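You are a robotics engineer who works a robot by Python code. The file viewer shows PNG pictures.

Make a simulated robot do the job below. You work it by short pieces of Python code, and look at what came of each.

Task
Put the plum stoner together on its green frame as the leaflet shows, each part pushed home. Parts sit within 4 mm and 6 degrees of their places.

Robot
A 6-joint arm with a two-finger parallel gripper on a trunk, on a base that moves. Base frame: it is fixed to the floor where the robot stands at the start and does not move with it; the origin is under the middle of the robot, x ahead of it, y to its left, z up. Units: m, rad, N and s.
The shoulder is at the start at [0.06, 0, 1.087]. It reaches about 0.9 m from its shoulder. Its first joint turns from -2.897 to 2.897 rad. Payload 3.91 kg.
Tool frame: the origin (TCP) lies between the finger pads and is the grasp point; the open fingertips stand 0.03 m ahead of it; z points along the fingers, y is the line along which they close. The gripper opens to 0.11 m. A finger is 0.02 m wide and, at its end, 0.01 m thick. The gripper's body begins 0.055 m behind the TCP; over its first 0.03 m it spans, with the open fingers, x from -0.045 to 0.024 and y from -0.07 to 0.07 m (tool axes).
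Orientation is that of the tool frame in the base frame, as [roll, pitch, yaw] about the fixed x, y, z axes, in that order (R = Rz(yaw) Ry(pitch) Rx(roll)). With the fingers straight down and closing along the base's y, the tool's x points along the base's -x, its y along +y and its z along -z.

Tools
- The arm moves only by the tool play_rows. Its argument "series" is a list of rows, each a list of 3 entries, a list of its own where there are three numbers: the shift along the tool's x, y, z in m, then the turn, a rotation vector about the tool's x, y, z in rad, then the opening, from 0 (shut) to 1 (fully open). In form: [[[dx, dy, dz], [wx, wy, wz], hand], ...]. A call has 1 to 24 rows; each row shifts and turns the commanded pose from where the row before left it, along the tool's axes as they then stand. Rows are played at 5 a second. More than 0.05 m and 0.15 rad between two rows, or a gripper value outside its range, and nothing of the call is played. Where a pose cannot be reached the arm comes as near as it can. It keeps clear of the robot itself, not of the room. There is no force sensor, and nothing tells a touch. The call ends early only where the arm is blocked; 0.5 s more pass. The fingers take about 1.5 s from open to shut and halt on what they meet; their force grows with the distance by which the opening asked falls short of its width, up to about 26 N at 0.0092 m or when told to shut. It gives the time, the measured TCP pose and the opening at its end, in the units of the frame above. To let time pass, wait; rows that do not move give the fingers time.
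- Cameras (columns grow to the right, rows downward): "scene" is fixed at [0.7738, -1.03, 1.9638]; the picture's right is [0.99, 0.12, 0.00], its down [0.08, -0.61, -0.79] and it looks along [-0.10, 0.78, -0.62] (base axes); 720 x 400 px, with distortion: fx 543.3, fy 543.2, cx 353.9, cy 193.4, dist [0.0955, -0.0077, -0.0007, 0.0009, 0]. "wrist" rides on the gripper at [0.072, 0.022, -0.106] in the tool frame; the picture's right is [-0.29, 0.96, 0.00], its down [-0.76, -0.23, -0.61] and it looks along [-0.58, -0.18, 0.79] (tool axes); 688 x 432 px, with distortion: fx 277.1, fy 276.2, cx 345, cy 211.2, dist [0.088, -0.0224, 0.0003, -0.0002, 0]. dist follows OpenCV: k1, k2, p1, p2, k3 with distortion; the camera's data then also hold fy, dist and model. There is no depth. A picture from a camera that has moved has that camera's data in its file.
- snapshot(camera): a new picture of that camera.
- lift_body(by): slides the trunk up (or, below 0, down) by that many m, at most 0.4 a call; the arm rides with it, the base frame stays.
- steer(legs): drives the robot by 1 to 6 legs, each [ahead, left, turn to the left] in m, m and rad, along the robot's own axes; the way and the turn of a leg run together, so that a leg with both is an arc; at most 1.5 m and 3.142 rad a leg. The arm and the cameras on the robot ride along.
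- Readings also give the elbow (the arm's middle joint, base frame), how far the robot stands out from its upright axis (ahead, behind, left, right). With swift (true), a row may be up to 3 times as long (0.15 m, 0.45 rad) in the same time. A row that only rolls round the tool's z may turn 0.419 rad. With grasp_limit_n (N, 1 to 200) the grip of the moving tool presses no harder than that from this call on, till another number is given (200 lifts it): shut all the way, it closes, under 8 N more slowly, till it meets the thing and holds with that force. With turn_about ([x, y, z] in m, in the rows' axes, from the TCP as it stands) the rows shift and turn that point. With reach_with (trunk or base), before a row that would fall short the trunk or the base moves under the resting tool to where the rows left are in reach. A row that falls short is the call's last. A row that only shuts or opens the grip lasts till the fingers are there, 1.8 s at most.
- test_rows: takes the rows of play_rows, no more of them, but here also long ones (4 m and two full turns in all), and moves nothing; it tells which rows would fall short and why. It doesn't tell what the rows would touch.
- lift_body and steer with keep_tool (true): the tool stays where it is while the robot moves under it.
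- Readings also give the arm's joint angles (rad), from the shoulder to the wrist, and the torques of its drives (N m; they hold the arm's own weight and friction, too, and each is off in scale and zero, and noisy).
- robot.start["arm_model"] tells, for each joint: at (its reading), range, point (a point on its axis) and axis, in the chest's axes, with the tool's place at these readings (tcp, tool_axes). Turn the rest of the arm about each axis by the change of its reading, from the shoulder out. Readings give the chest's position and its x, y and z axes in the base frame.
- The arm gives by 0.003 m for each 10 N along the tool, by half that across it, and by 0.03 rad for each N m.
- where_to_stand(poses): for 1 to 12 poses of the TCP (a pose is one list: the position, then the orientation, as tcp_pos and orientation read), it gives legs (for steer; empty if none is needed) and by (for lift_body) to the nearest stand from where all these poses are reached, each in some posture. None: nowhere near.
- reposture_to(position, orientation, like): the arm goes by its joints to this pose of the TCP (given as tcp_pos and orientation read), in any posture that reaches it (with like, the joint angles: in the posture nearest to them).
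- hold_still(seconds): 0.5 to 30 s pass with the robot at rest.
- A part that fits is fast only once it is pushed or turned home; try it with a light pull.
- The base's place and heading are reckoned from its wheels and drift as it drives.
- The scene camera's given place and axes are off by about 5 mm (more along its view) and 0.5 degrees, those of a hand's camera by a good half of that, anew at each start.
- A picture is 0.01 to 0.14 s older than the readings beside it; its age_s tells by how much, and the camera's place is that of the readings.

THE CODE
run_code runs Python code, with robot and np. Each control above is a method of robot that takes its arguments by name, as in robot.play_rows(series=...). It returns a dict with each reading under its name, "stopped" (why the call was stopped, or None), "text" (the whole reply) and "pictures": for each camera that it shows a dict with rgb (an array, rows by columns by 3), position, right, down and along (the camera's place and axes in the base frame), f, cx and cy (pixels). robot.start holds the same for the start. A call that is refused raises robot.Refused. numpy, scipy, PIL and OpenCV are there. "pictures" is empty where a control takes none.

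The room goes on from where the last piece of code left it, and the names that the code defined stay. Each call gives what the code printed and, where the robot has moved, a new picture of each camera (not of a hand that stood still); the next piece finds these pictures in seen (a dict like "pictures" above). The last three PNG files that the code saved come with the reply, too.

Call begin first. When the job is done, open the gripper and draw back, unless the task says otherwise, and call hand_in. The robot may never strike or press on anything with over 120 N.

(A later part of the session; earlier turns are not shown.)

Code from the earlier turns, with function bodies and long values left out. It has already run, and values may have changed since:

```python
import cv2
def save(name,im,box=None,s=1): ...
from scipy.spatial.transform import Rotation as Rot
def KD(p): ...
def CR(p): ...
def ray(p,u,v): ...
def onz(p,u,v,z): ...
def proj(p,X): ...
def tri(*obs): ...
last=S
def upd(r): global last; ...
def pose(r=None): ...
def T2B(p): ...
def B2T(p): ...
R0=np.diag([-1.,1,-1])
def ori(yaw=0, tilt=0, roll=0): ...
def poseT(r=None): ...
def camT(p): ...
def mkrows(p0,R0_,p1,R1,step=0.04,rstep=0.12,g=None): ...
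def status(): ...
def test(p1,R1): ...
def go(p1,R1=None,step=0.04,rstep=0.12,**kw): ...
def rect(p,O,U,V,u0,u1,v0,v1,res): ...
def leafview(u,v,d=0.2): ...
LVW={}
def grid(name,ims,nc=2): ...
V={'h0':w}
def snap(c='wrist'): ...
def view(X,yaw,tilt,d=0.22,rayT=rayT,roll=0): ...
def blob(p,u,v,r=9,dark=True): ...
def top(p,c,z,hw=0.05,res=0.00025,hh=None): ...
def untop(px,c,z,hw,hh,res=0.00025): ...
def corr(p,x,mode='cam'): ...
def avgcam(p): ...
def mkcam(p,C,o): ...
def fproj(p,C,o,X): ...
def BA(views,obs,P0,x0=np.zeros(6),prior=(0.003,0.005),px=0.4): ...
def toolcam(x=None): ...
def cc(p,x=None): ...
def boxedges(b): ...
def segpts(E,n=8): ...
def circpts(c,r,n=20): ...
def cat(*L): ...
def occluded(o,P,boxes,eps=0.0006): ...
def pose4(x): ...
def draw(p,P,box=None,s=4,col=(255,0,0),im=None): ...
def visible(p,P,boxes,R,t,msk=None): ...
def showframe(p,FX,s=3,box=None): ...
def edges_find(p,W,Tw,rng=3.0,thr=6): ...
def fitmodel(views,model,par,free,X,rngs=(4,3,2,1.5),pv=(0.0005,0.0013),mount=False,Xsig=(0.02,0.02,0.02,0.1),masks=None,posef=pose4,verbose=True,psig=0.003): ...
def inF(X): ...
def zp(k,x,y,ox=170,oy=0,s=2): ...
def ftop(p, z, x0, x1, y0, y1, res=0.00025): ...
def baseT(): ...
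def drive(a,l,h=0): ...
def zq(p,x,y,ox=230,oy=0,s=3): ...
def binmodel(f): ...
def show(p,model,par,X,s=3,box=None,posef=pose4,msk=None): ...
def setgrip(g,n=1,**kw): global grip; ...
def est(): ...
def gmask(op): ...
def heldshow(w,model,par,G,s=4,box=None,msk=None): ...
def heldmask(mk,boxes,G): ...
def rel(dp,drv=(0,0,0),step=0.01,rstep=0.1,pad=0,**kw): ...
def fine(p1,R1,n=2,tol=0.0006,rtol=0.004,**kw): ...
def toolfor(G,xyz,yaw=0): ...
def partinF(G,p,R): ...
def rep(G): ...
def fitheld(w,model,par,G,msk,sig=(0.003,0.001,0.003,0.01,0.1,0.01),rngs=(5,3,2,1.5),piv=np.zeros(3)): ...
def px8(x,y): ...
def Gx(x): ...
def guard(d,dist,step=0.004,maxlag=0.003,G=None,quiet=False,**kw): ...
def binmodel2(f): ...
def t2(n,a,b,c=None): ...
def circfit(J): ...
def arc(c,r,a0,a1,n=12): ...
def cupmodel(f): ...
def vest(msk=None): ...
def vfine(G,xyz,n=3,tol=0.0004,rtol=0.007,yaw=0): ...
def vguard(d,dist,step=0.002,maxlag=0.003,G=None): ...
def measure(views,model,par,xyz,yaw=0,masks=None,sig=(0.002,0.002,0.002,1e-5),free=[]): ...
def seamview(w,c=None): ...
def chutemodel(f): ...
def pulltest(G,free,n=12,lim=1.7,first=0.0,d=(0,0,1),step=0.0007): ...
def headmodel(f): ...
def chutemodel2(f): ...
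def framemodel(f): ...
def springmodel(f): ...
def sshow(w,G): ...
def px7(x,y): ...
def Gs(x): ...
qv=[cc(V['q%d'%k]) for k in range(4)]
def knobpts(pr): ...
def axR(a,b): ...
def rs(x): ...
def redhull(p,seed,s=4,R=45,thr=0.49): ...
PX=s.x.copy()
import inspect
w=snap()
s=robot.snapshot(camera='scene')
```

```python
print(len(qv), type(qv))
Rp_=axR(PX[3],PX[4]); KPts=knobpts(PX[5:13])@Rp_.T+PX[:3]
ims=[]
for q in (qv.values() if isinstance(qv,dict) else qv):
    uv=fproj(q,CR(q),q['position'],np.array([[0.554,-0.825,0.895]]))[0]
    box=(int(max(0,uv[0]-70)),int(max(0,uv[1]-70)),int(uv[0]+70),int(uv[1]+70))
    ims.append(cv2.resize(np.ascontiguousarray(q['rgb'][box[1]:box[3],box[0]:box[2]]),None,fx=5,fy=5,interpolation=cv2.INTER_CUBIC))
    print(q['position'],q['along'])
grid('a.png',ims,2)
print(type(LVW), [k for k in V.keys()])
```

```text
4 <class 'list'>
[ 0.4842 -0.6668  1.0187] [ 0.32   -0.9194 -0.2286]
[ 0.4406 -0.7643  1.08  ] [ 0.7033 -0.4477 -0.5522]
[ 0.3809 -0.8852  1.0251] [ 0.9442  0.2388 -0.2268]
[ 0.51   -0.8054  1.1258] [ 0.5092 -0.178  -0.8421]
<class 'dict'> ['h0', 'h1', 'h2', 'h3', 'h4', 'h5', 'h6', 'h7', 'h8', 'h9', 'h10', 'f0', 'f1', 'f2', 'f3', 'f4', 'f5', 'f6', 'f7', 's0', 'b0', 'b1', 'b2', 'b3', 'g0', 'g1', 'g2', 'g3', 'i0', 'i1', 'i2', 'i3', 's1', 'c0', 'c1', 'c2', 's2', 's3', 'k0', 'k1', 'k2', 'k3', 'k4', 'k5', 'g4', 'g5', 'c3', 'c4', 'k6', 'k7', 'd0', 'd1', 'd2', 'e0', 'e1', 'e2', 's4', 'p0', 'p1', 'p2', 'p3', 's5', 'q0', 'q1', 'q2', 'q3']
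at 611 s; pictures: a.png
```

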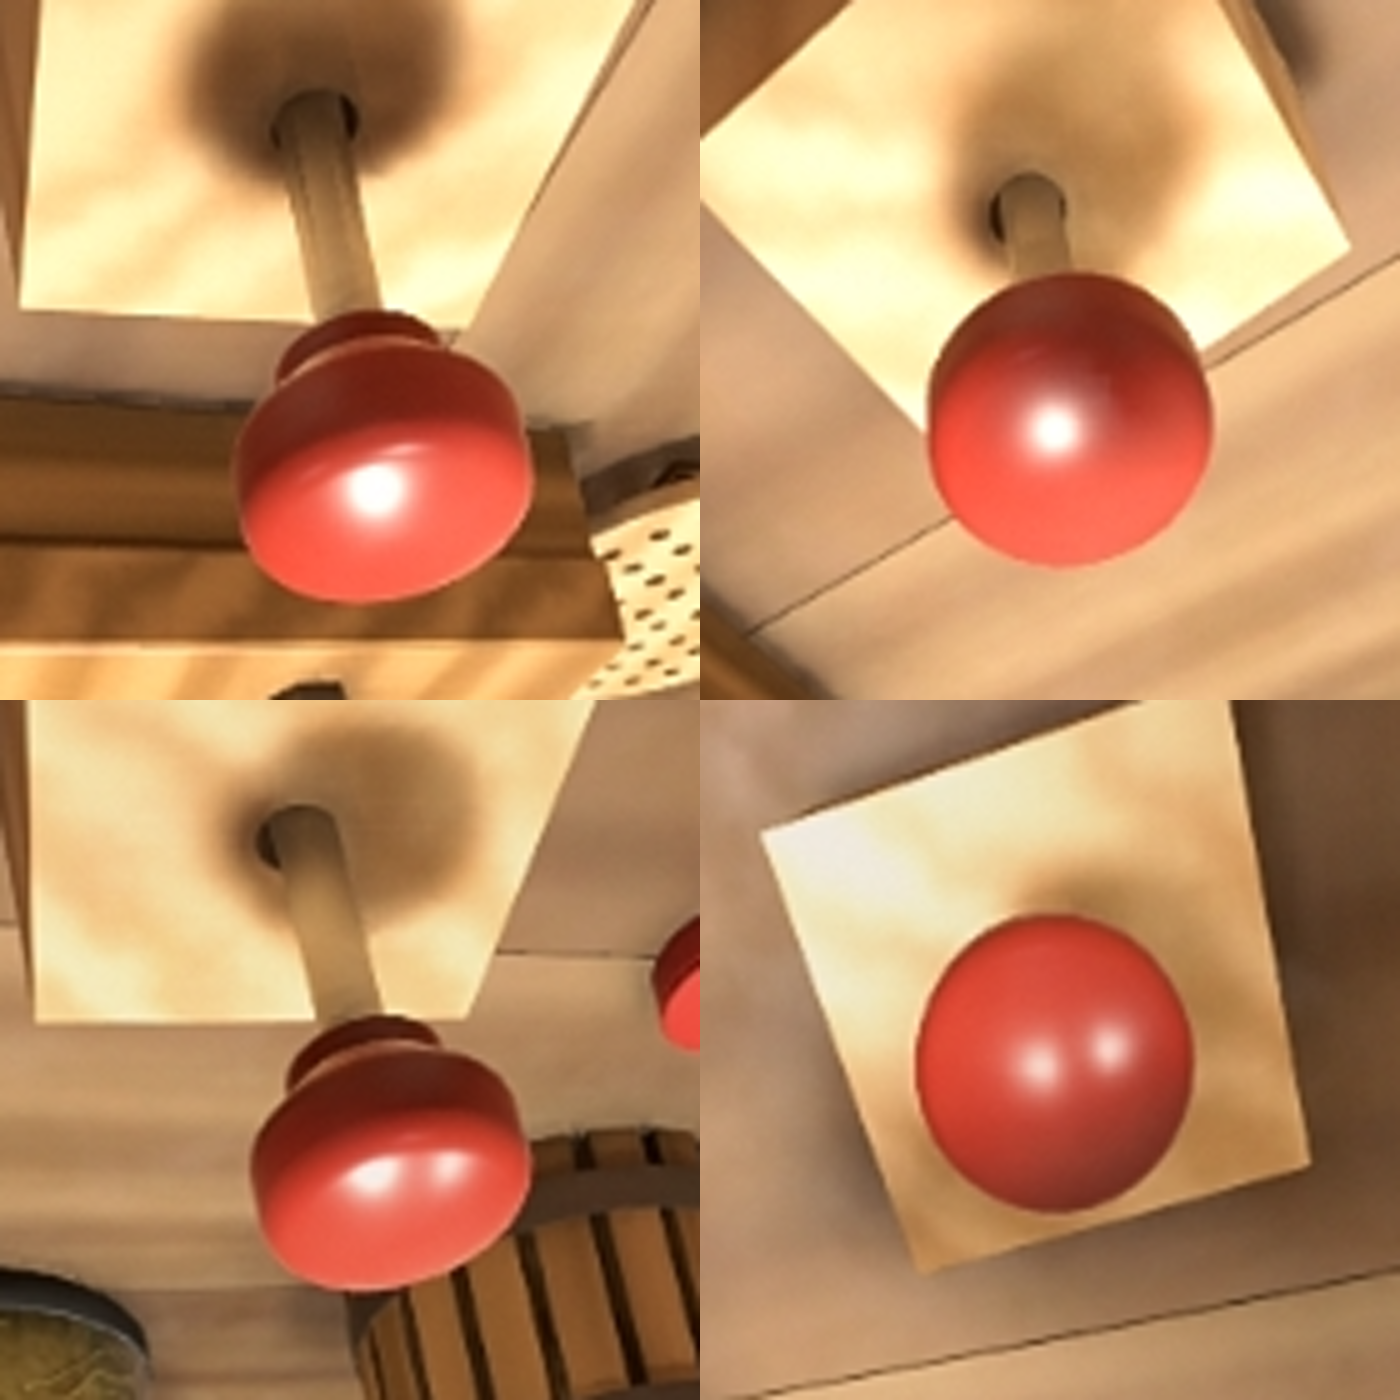

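```python
Rp_=axR(PX[3],PX[4]); tp_=PX[:3].copy()
Rg=Rp_@ori(0,0); pg=tp_+Rp_@np.array([0,0,0.020])
print(pg, Rg[:,2])
setgrip(0.6)
go(pg+Rp_@np.array([0,0,0.06]),Rg,step=0.02)
p,R,w=fine(pg+Rp_@np.array([0,0,0.05]),Rg)
KPts=knobpts(PX[5:13])@Rp_.T+tp_
im1=draw(cc(w),KPts,s=5)
go(pg+Rp_@np.array([0,0,0.0]),Rg,step=0.01)
p,R,w=fine(pg,Rg)
im2=draw(cc(w),KPts,s=4)
grid('a.png',[im1,im2]); save('b.png',w['rgb'],s=2)
```

```text
[ 0.5521 -0.8234  0.9193] [ 0.0441 -0.0229 -0.9988]
opening 0.0653
go err mm [0.0153 0.8764 1.1206] deg [ 0.1307 -0.0488  0.0681]
fine err mm [-0.8984 -0.1891  0.789 ] deg [ 0.2057 -0.0818  0.0555]
go err mm [0.4476 1.2267 0.6464] deg [ 0.188  -0.106   0.1281]
fine err mm [ 0.0787 -0.3718 -0.6734] deg [-0.2213 -0.2646 -0.4703]
at 618 s; pictures: scene, wrist, a.png, b.png
```

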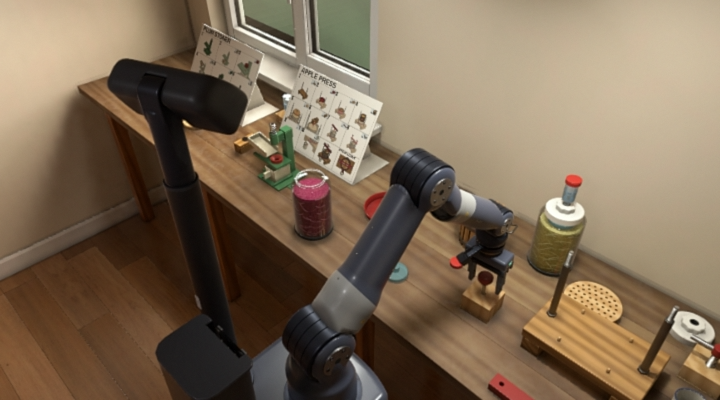

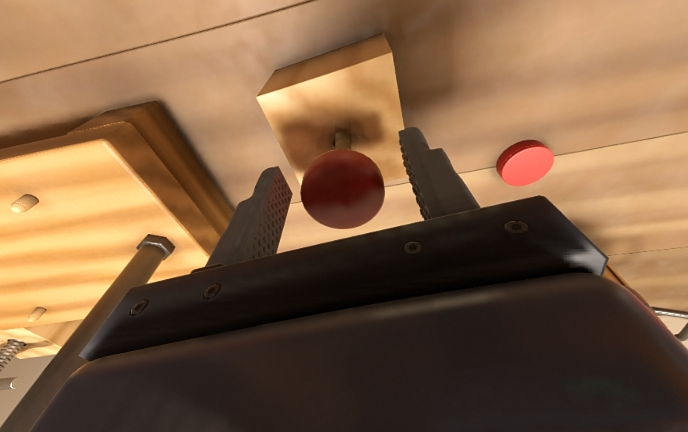

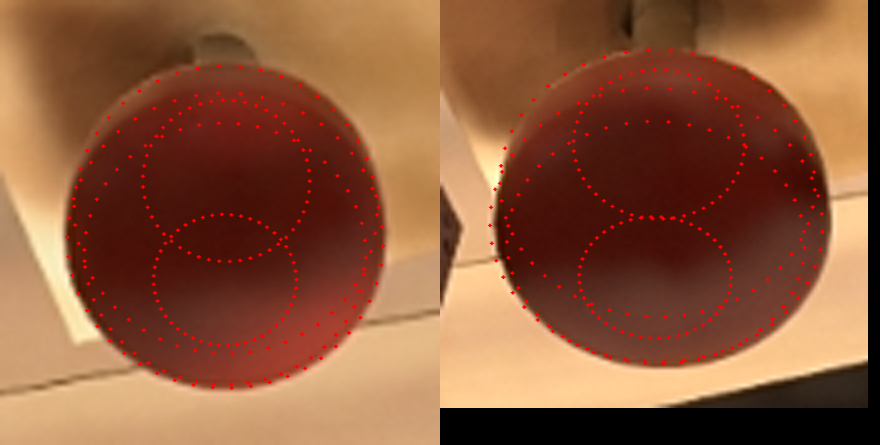

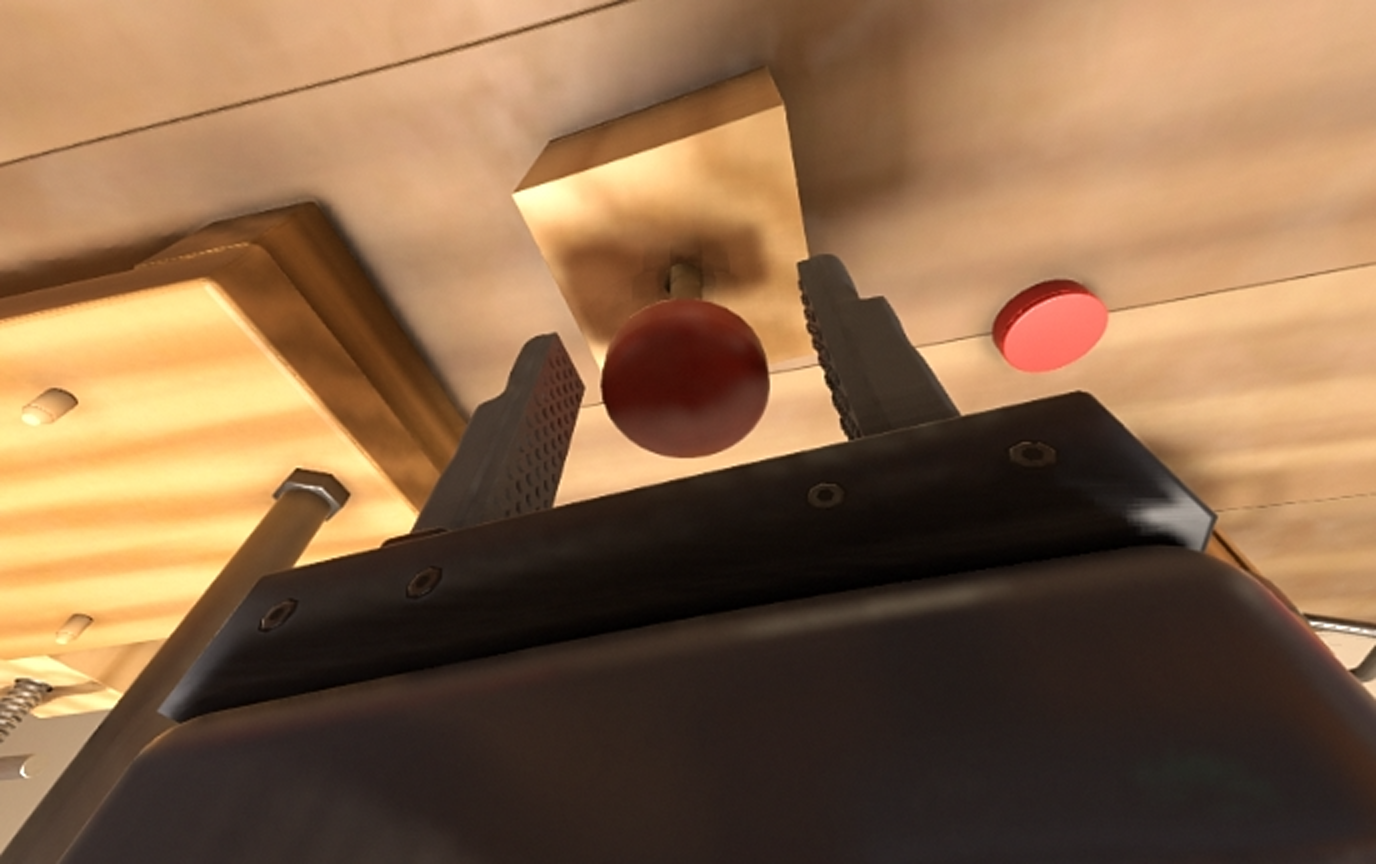

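```python
w_open=w
setgrip(0.42,2)
setgrip(0.0,3,grasp_limit_n=6)
upd(robot.hold_still(seconds=0.7)); print(last['opening'])
setgrip(0.0,3,grasp_limit_n=200)
p,R,w=est(); w_cl=w
G_p=(R.T@Rp_,R.T@(tp_-p)); print(G_p[1],np.degrees(Rot.from_matrix(G_p[0]@R0).as_rotvec()))
box=(280,100,410,240)
grid('a.png',[cv2.resize(x['rgb'][box[1]:box[3],box[0]:box[2]],None,fx=6,fy=6,interpolation=cv2.INTER_CUBIC) for x in (w_open,w_cl)])
print(last['joint torques'])
```

```text
opening 0.0464
opening 0.0391
0.0391
opening 0.0387
[-0.0004 -0.0008  0.019 ] [-0.2733  0.3846 -0.4672]
[-0.05, -20.78, 0.03, -3.5, 0.1, 0.23, -0.04]
at 622 s; pictures: scene, wrist, a.png
```

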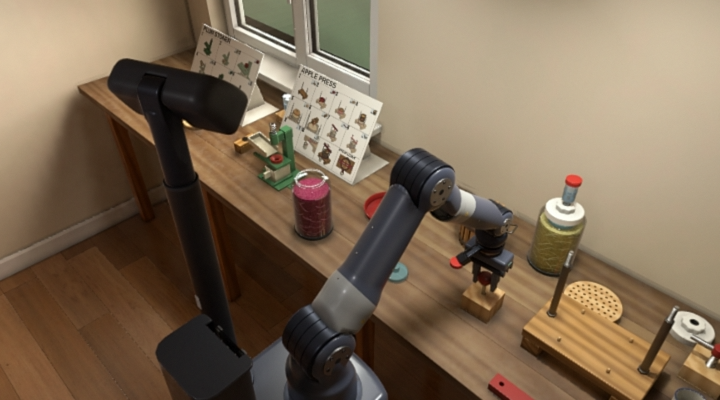

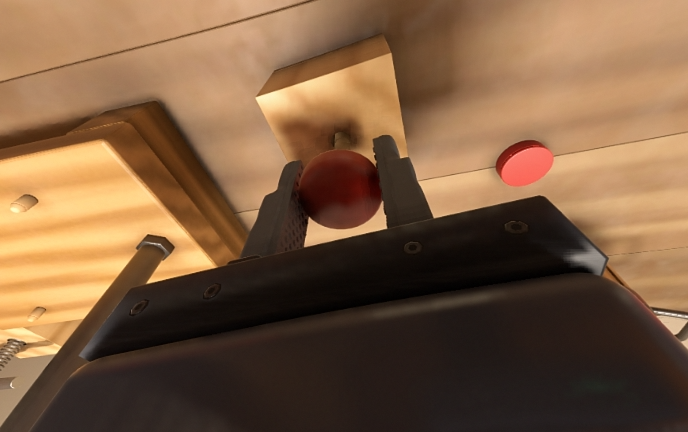

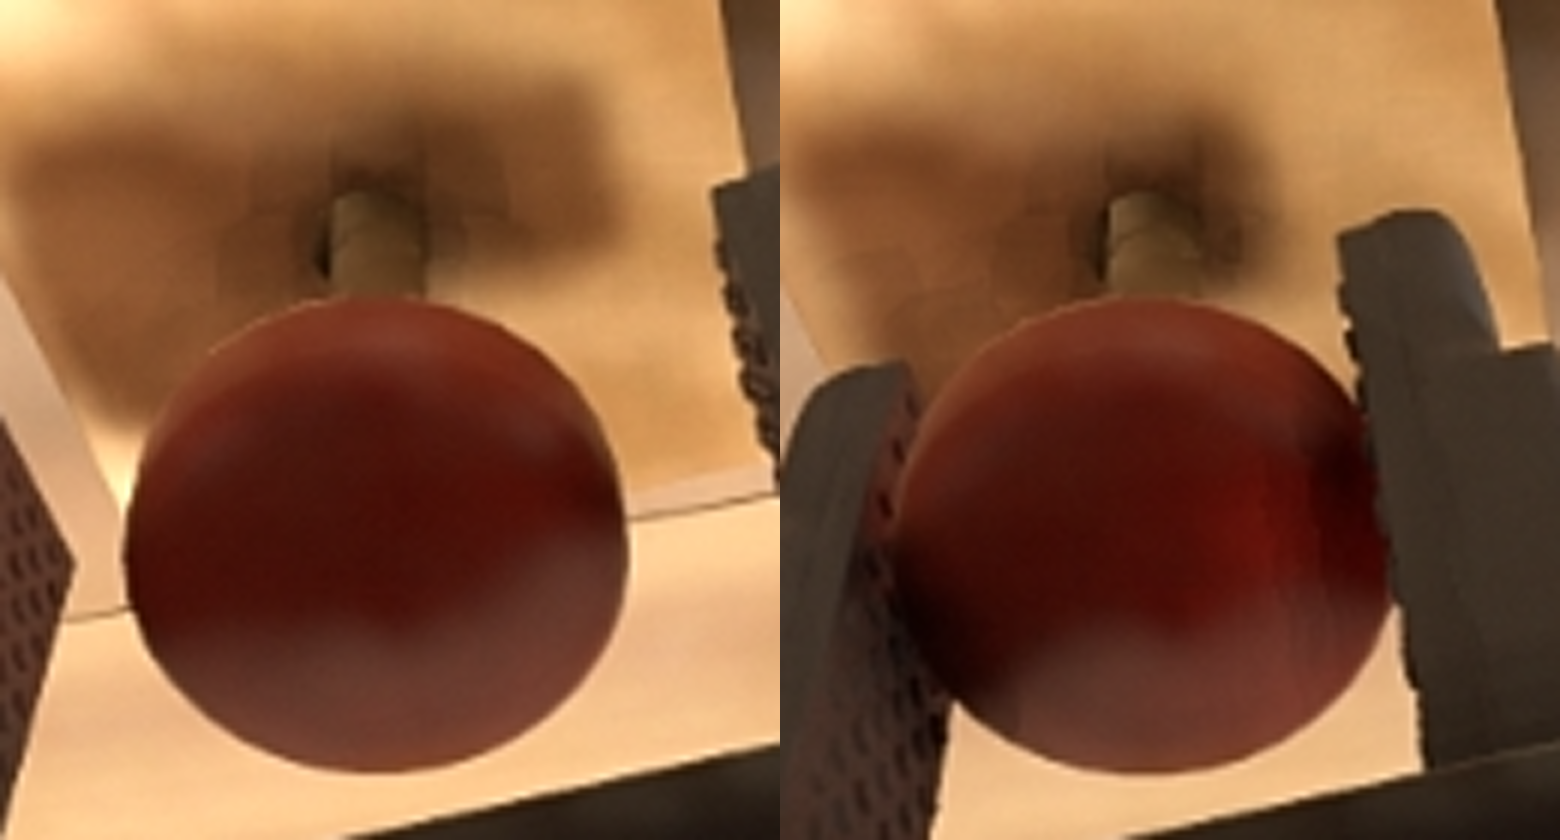

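```python
G_p=(G_p[0],G_p[1]*np.array([1,0,1])+np.array([0,-0.0002,0]))
rel(Rp_[:,2]*0.004,step=0.002,pad=1)
p,R,w=est()
Rv=G_p[0].T.copy()  # part upright
pv=np.array([0.5555,-0.8256,0.9035])-Rv@G_p[1]
print(pv-p)
rel(pv-p,Rot.from_matrix(Rv@R.T).as_rotvec(),step=0.001,rstep=0.01,pad=2)
p,R,w=est();print(p+R@G_p[1],np.degrees(Rot.from_matrix(R@G_p[0]).as_rotvec()),last['joint torques'])
ws=[w]
for i in range(3):
    ok,p,R,w=guard((0,0,1),0.012,step=0.006); ws.append(w); print(p+R@G_p[1])
    if not ok: break
box=(290,60,400,200)
grid('a.png',[cv2.resize(x['rgb'][box[1]:box[3],box[0]:box[2]],None,fx=4,fy=4,interpolation=cv2.INTER_CUBIC) for x in ws],4)
```

```text
[ 0.0042 -0.0016 -0.0005]
[ 0.5549 -0.8259  0.9019] [ 0.1447 -0.3401 -0.073 ] [0.15, -23.15, -0.03, -4.52, 0.01, 0.01, -0.01]
cmd 6.0 lag -0.8 side [ 1.4 -0.1  0. ]  tq [-0.1, -22.6, 0.1, -4.9, 0.0, 0.1, 0.0] 0.0387
cmd 12.0 lag -1.0 side [0.9 0.2 0. ]  tq [-0.6, -23.3, 0.1, -4.5, 0.1, -0.0, 0.0] 0.0387
[ 0.5556 -0.8258  0.9149]
cmd 6.0 lag -0.1 side [0.8 0.8 0. ]  tq [-0.5, -22.4, -0.0, -4.9, -0.0, 0.0, 0.0] 0.0387
cmd 12.0 lag 0.1 side [-0.3 -0.2  0. ]  tq [-0.2, -22.7, 0.1, -4.6, -0.0, 0.0, 0.0] 0.0387
[ 0.5553 -0.826   0.9268]
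cmd 6.0 lag 0.7 side [1.2 0.6 0. ]  tq [0.5, -21.9, 0.0, -5.0, 0.0, 0.1, -0.1] 0.0387
cmd 12.0 lag 0.1 side [ 0.5 -0.   0. ]  tq [-0.2, -22.4, -0.0, -5.1, -0.1, 0.1, 0.0] 0.0387
[ 0.5557 -0.826   0.9387]
at 629 s; pictures: scene, wrist, a.png
```

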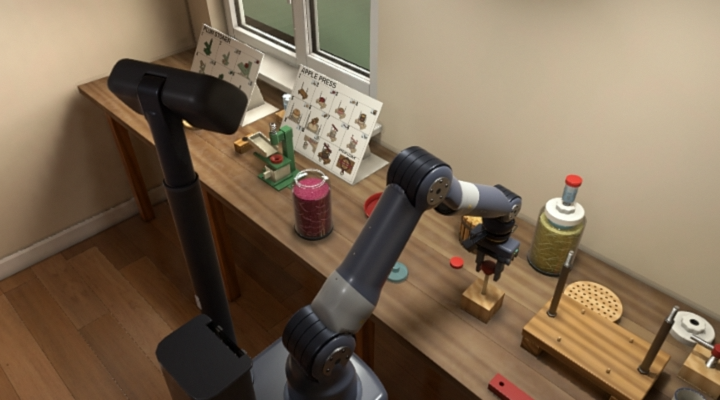

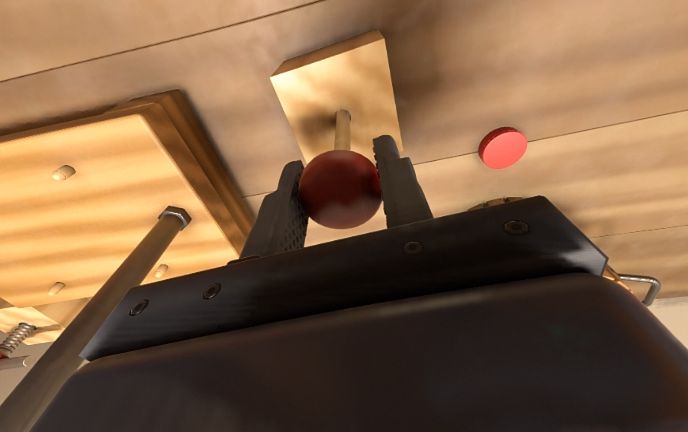

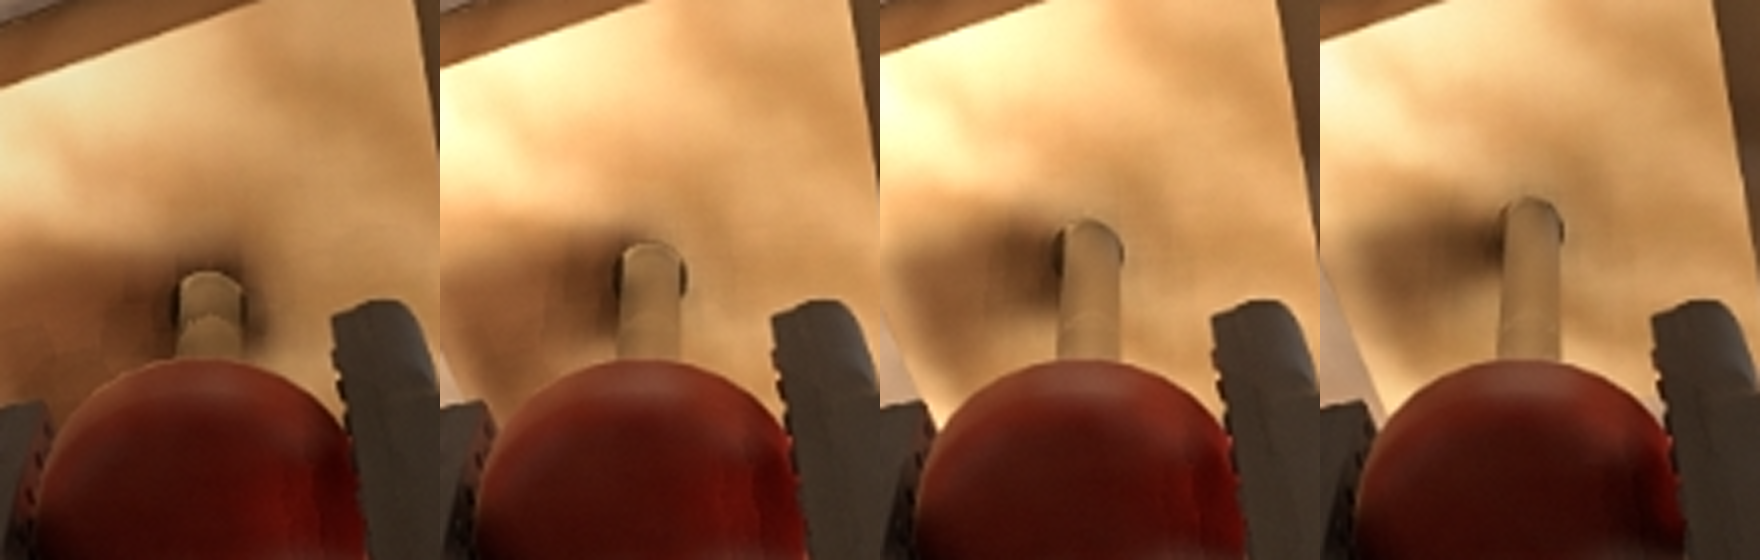

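```python
ws=[]
for i in range(8):
    rel((0,0,0.005),step=0.003,pad=1); p,R,w=est(); w['pp']=p+R@G_p[1]; ws.append(w); print(w['pp'],last['joint torques'][1])
box=(318,80,368,150)
grid('a.png',[cv2.resize(x['rgb'][box[1]:box[3],box[0]:box[2]],None,fx=9,fy=9,interpolation=cv2.INTER_CUBIC) for x in ws],4)
```

```text
[ 0.5553 -0.8261  0.9431] -22.35
[ 0.5562 -0.8251  0.9492] -22.12
[ 0.5559 -0.8263  0.9538] -21.81
[ 0.5555 -0.8259  0.9579] -22.43
[ 0.5547 -0.8264  0.9636] -21.82
[ 0.5562 -0.8255  0.9689] -21.85
[ 0.556  -0.8259  0.9738] -21.57
[ 0.5557 -0.8256  0.9788] -21.54
at 635 s; pictures: scene, wrist, a.png
```

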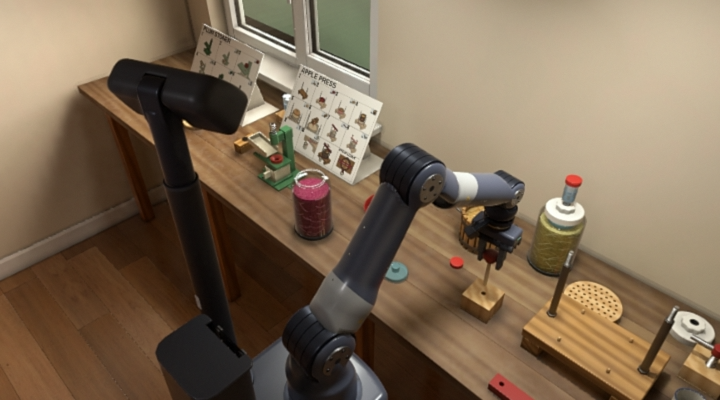

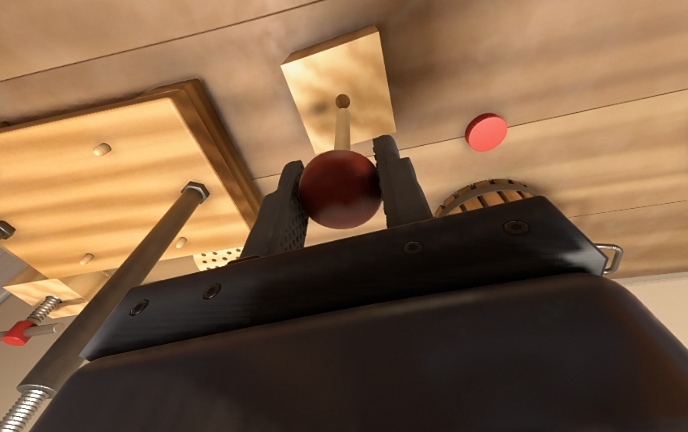

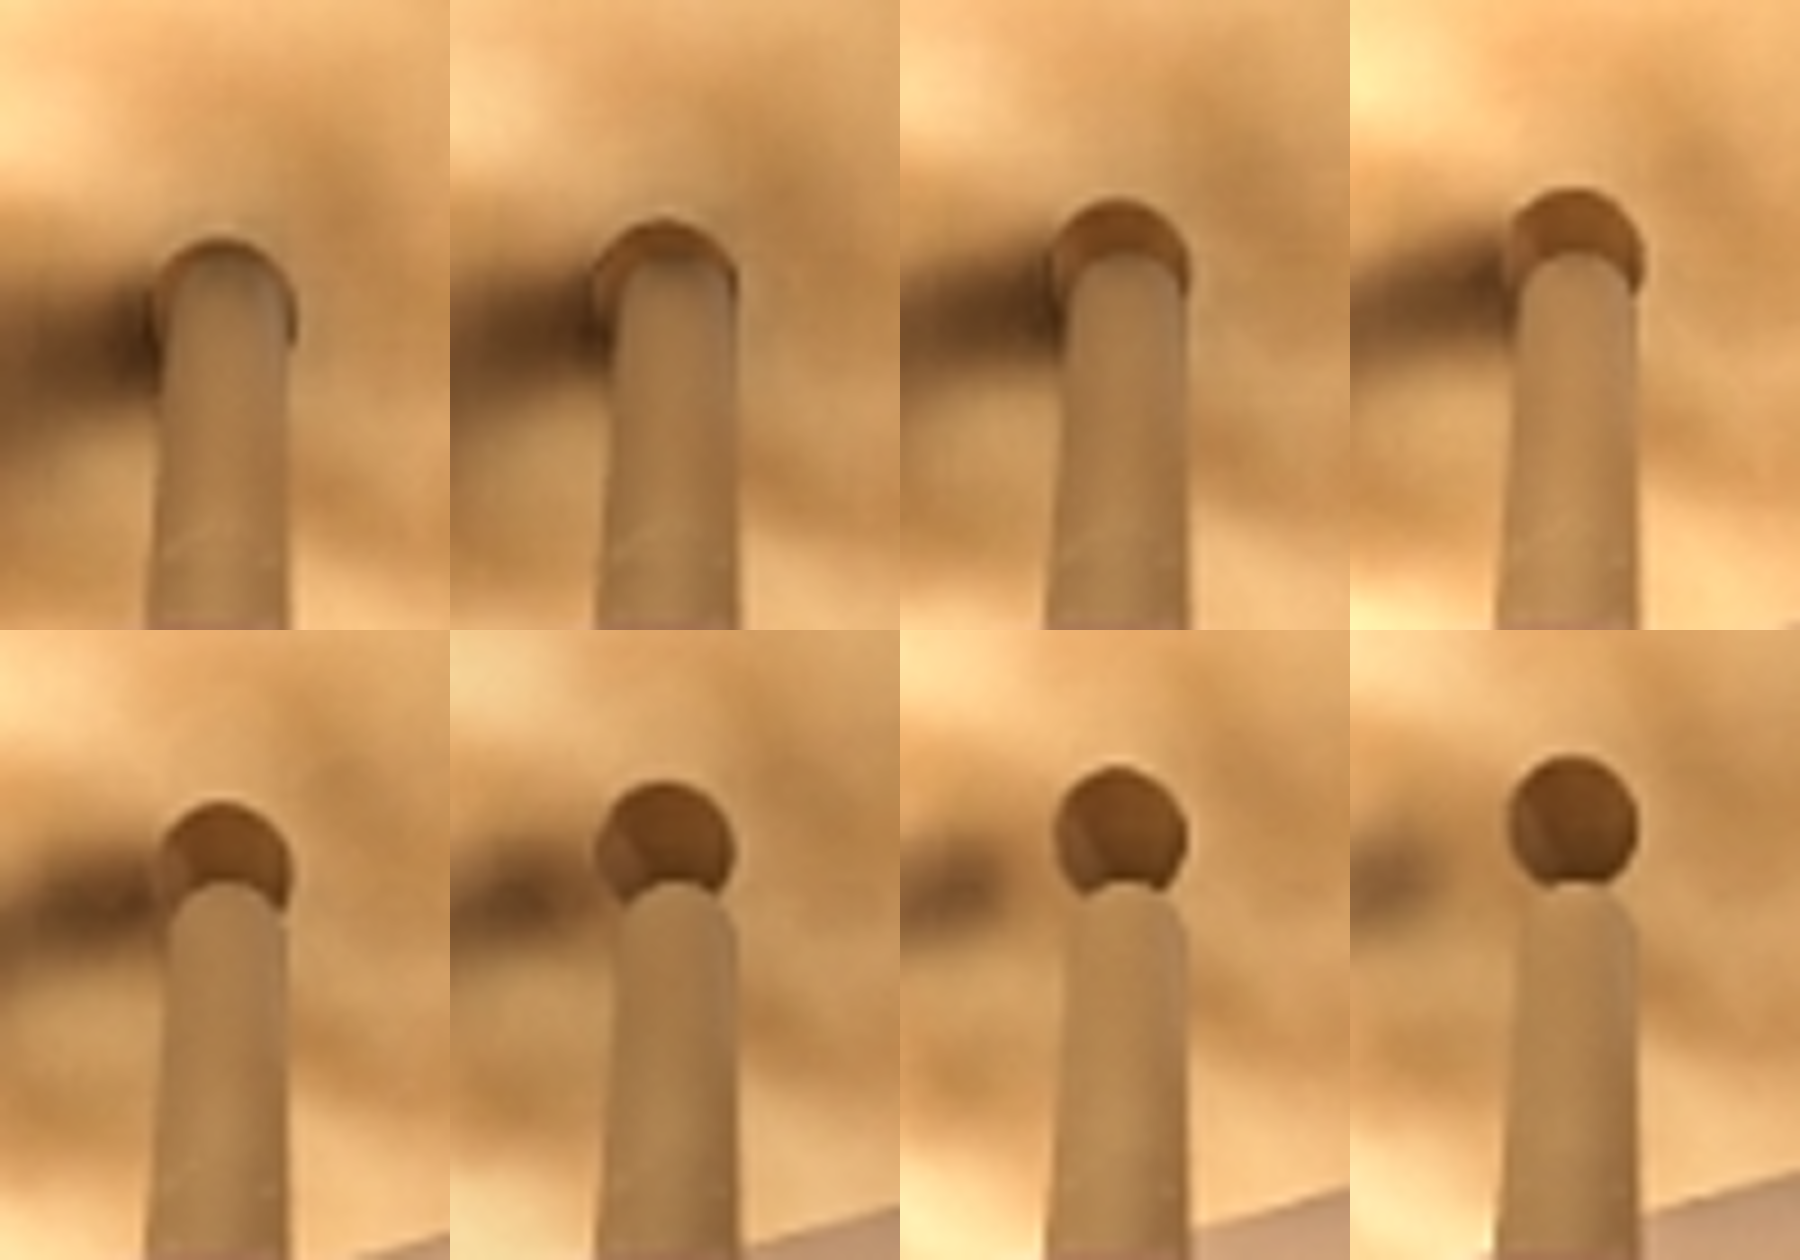

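```python
w_free=ws[-1]
rel((-0.018,0,0),step=0.006,pad=1)
rel((0,0,-0.014),step=0.004,pad=2)
log=[];p0,R,w=est();done=0
for i in range(26):
    rel((0,0,-0.001),pad=1);done+=0.001;p,R,w=est();pp=p+R@G_p[1];tq=last['joint torques']
    log.append((done,pp[2],tq[1]));print('%.0f'%(done*1000),pp.round(4),'lag %.1f'%((done-(p0[2]-p[2]))*1000),tq)
    if i>=3 and (done-(p0[2]-p[2]))>0.0022: break
w_touch=w
s=robot.snapshot(camera='scene')['pictures']['scene']
rel((0,0,0.012),step=0.004,pad=1)
box=(318,80,368,150)
grid('a.png',[cv2.resize(x['rgb'][box[1]:box[3],box[0]:box[2]],None,fx=9,fy=9,interpolation=cv2.INTER_CUBIC) for x in (w_free,w_touch)],4)
save('b.png',s['rgb'],(450,240,520,330),10)
```

```text
1 [ 0.5375 -0.8257  0.9624] lag 0.0 [0.58, -20.74, 0.07, -4.83, 0.03, -0.03, -0.05]
2 [ 0.5374 -0.8257  0.9624] lag 1.0 [0.16, -21.27, 0.01, -5.09, 0.01, 0.03, -0.02]
3 [ 0.5366 -0.8264  0.9623] lag 1.9 [-0.25, -21.54, 0.05, -4.79, -0.03, -0.01, 0.01]
4 [ 0.5371 -0.8262  0.9606] lag 1.2 [0.32, -21.02, 0.04, -5.1, 0.02, 0.01, -0.02]
5 [ 0.5379 -0.8252  0.9592] lag 0.8 [-0.26, -20.82, -0.04, -4.79, -0.04, -0.02, 0.0]
6 [ 0.5367 -0.8253  0.9581] lag 0.7 [0.33, -21.18, 0.01, -5.08, 0.02, 0.01, -0.02]
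7 [ 0.5381 -0.8258  0.9578] lag 1.4 [-0.17, -20.92, -0.02, -4.76, 0.0, -0.02, 0.01]
8 [ 0.5378 -0.8257  0.9561] lag 0.8 [0.35, -21.17, -0.03, -4.99, 0.0, 0.0, -0.03]
9 [ 0.5367 -0.8255  0.9565] lag 2.1 [-0.18, -20.92, 0.06, -4.75, 0.0, -0.02, 0.0]
10 [ 0.5372 -0.8259  0.9543] lag 0.9 [0.6, -20.92, 0.06, -4.69, 0.05, -0.04, -0.06]
11 [ 0.5367 -0.8262  0.9543] lag 1.9 [-0.22, -21.03, 0.02, -4.79, 0.0, -0.03, 0.0]
12 [ 0.5382 -0.8251  0.9532] lag 1.8 [0.15, -21.41, 0.04, -4.94, 0.03, -0.03, -0.02]
13 [ 0.5372 -0.8259  0.9512] lag 0.8 [0.73, -20.62, 0.07, -5.06, 0.05, 0.09, -0.07]
14 [ 0.5369 -0.8259  0.951 ] lag 1.6 [-0.15, -21.01, 0.03, -4.74, 0.01, -0.02, 0.01]
15 [ 0.5376 -0.8256  0.9497] lag 1.3 [0.32, -21.35, 0.06, -4.99, 0.01, 0.01, -0.02]
16 [ 0.5375 -0.8264  0.9493] lag 1.9 [-0.39, -20.28, 0.0, -4.51, 0.05, -0.13, 0.0]
17 [ 0.5373 -0.8262  0.9492] lag 2.8 [-0.17, -19.03, 0.03, -4.01, 0.12, 0.1, -0.01]
at 647 s; pictures: scene, wrist, a.png, b.png
```

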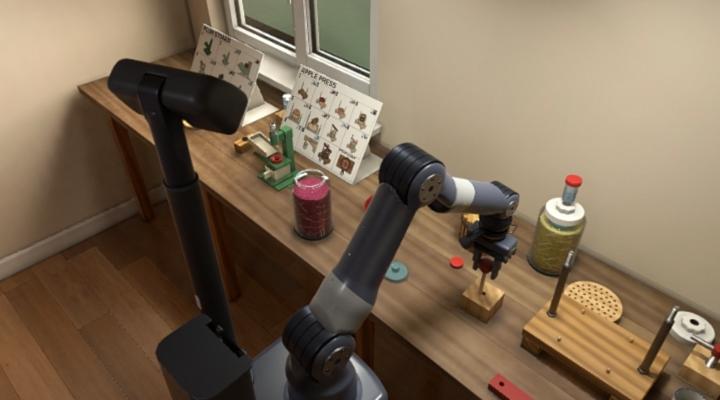

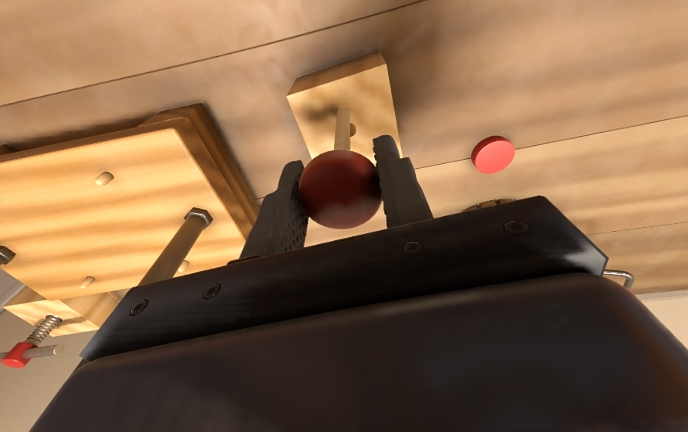

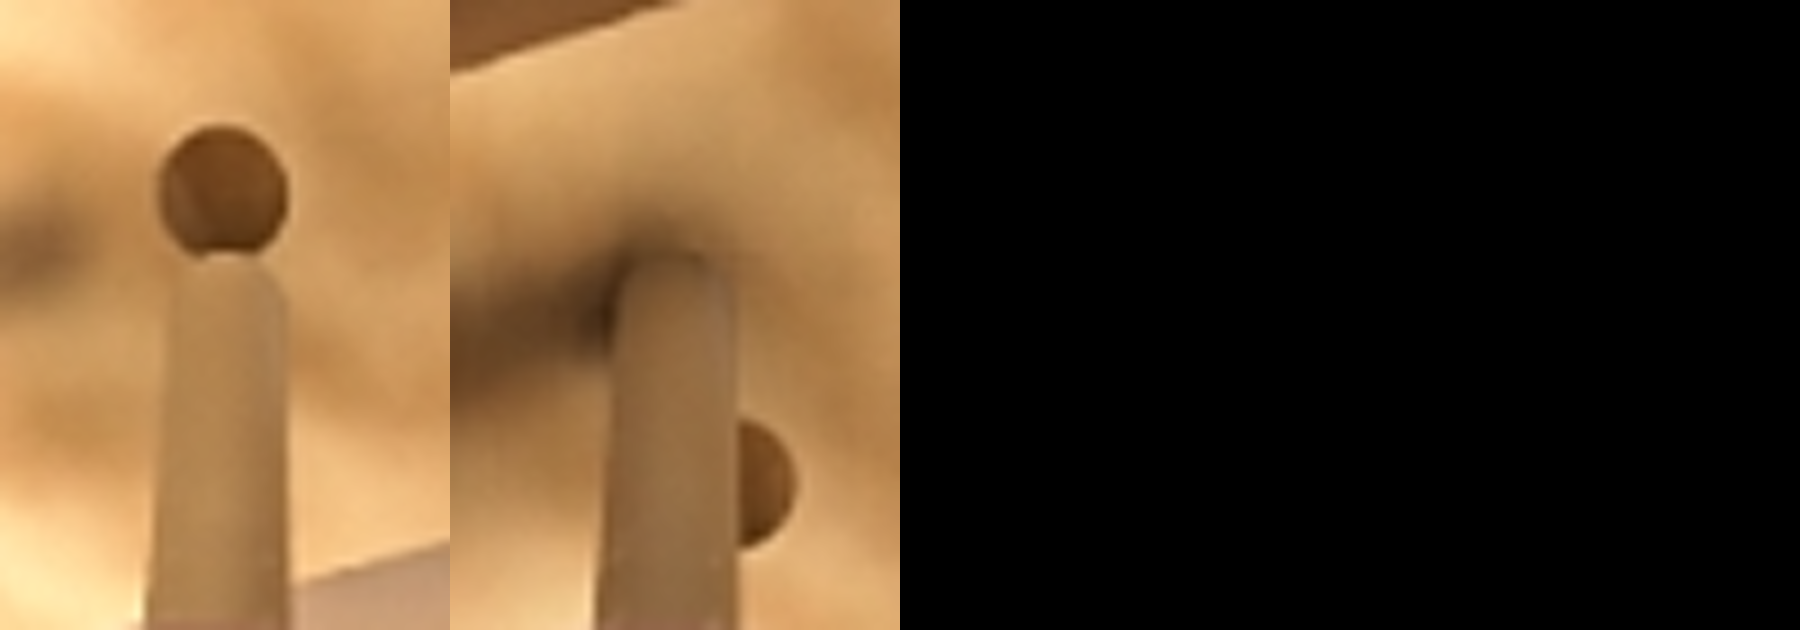

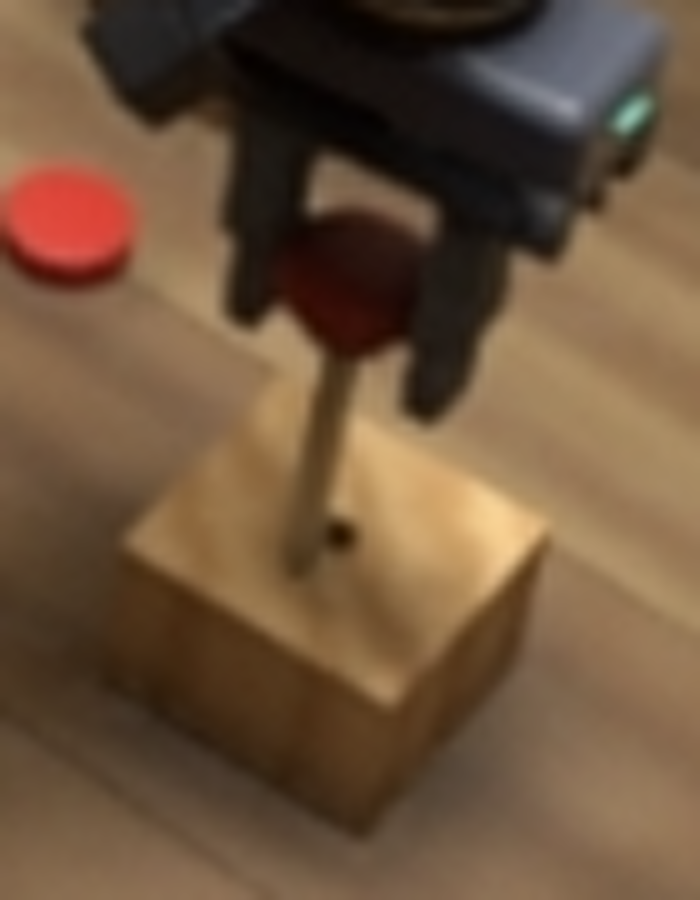

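```python
b=baseT();print(b)
p,R=poseT()
go([p[0],p[1],1.12],R,step=0.03)
go([b[0]+0.45,b[1]-0.03,1.22],ori(0,0),step=0.03)
w=snap(); w_tr=w
def rodpts(L=0.087,r=0.005):
    return np.vstack([circpts((0,0,-z),r,24)[0] for z in (L,0.06,0.04)]+[[[0,0,-0.0935]]])
tc=toolcam();tc['rgb']=w['rgb']
P=np.vstack([rodpts(),knobpts(PX[5:13])])@G_p[0].T+G_p[1]
im1=draw(tc,P,box=(290,95,400,240),s=7)
tc['rgb']=w_free['rgb'];im2=draw(tc,P,box=(290,95,400,240),s=7)
grid('a.png',[im1,im2]);status()
```

```text
[-0.0091 -0.7206 -0.069 ]
go err mm [-1.4804 -1.0288  0.6   ] deg [0. 0. 0.]
go err mm [ 2.5779  1.3067 -0.4   ] deg [ 0.0913 -0.0573  0.034 ]
t 650.7 tcpT [ 0.4434 -0.7493  1.2196] z [ 0.001   0.0016 -1.    ] y [-0.0006  1.      0.0016] open 0.0387 q [0.0, 0.232, 0.0, 1.318, 0.002, 1.59, -0.065]
at 651 s; pictures: scene, wrist, a.png
```

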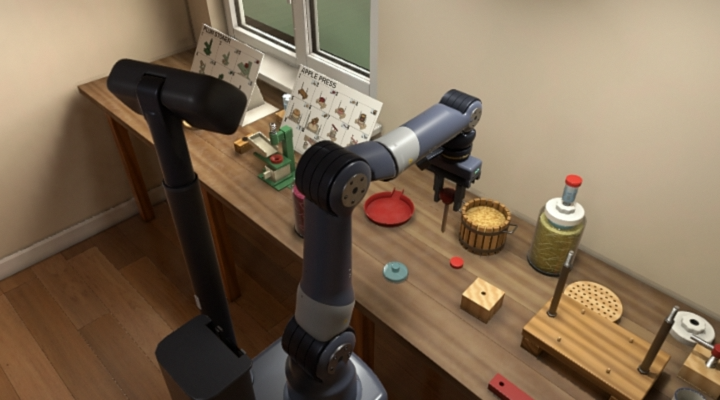

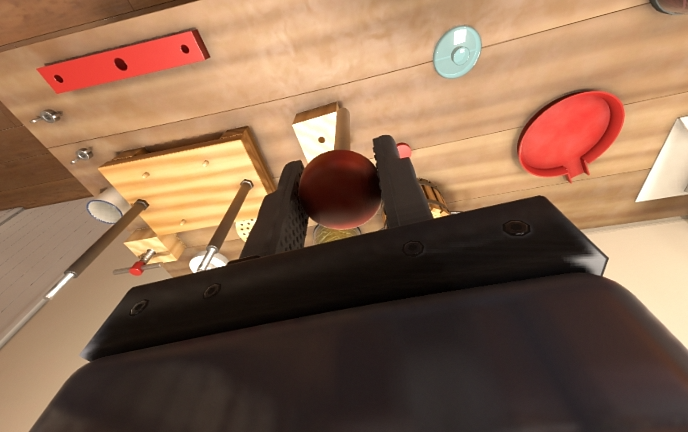

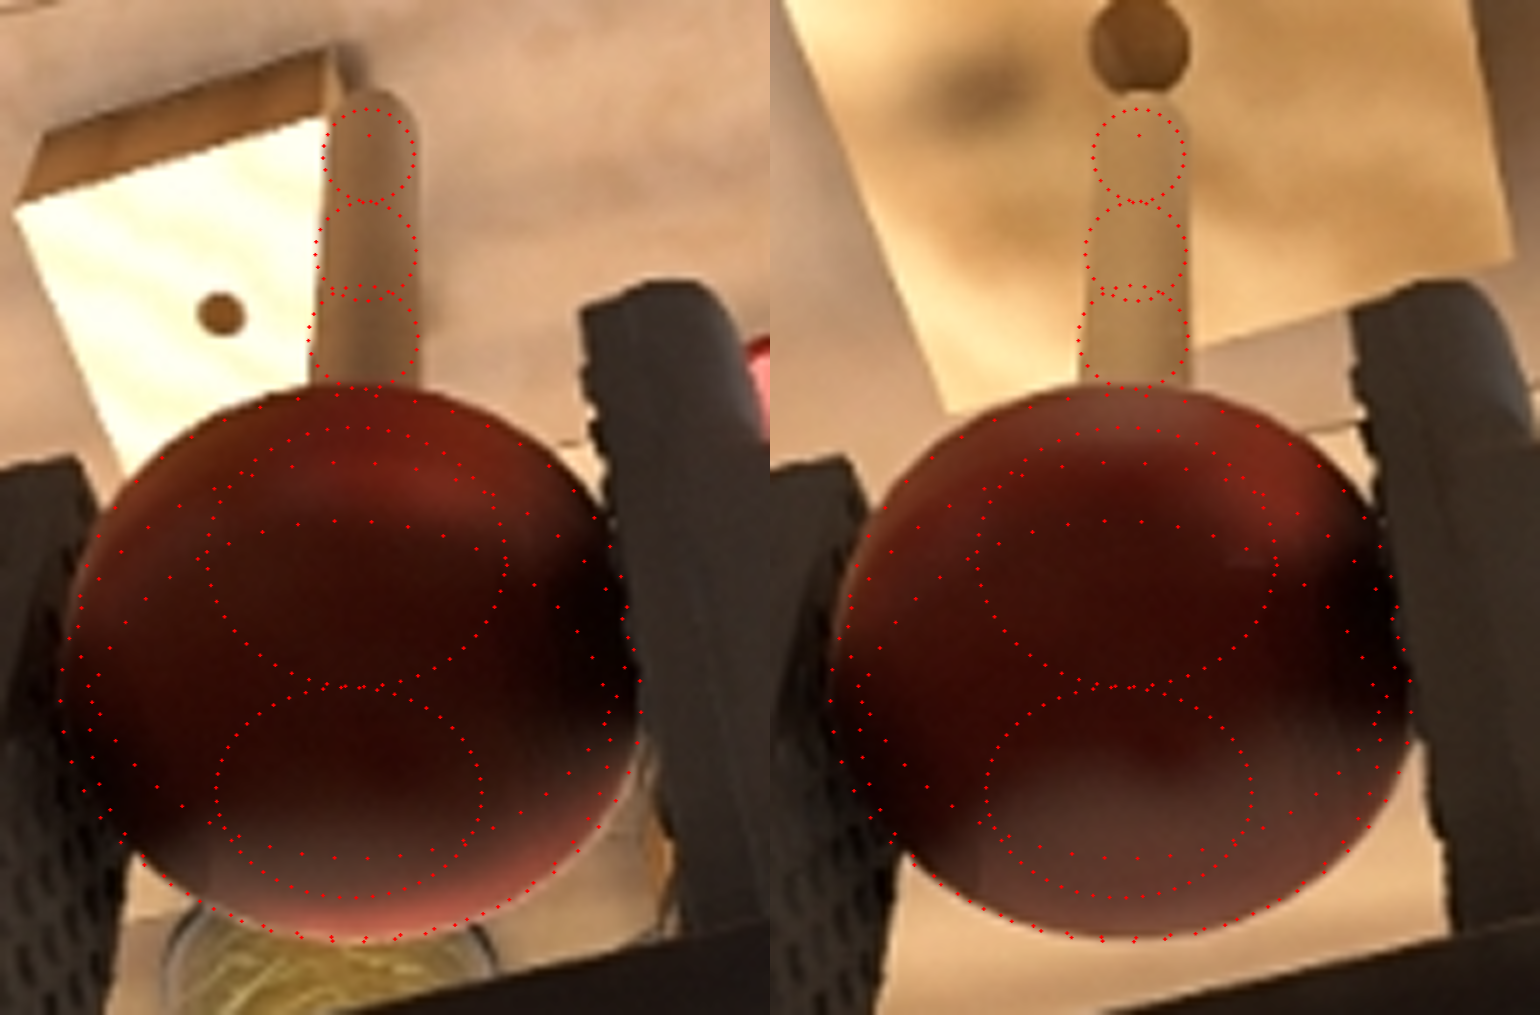

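```python
print(type(LVW[7]), [type(x) for x in LVW[7]] if isinstance(LVW[7],(tuple,list)) else LVW[7].keys())
def lv(k):
    x=LVW[k]
    if isinstance(x,(tuple,list)): return x[1]
    u={1:0,2:1,3:2,4:0,5:1,6:2,7:0,8:1,9:2}[k]
    return x['rgb']
grid('a.png',[cv2.resize(lv(k),None,fx=1.4,fy=1.4,interpolation=cv2.INTER_CUBIC) for k in (6,7,8,9)],2)
```

```text
<class 'tuple'> [<class 'dict'>, <class 'numpy.ndarray'>]
at 651 s; pictures: a.png
```

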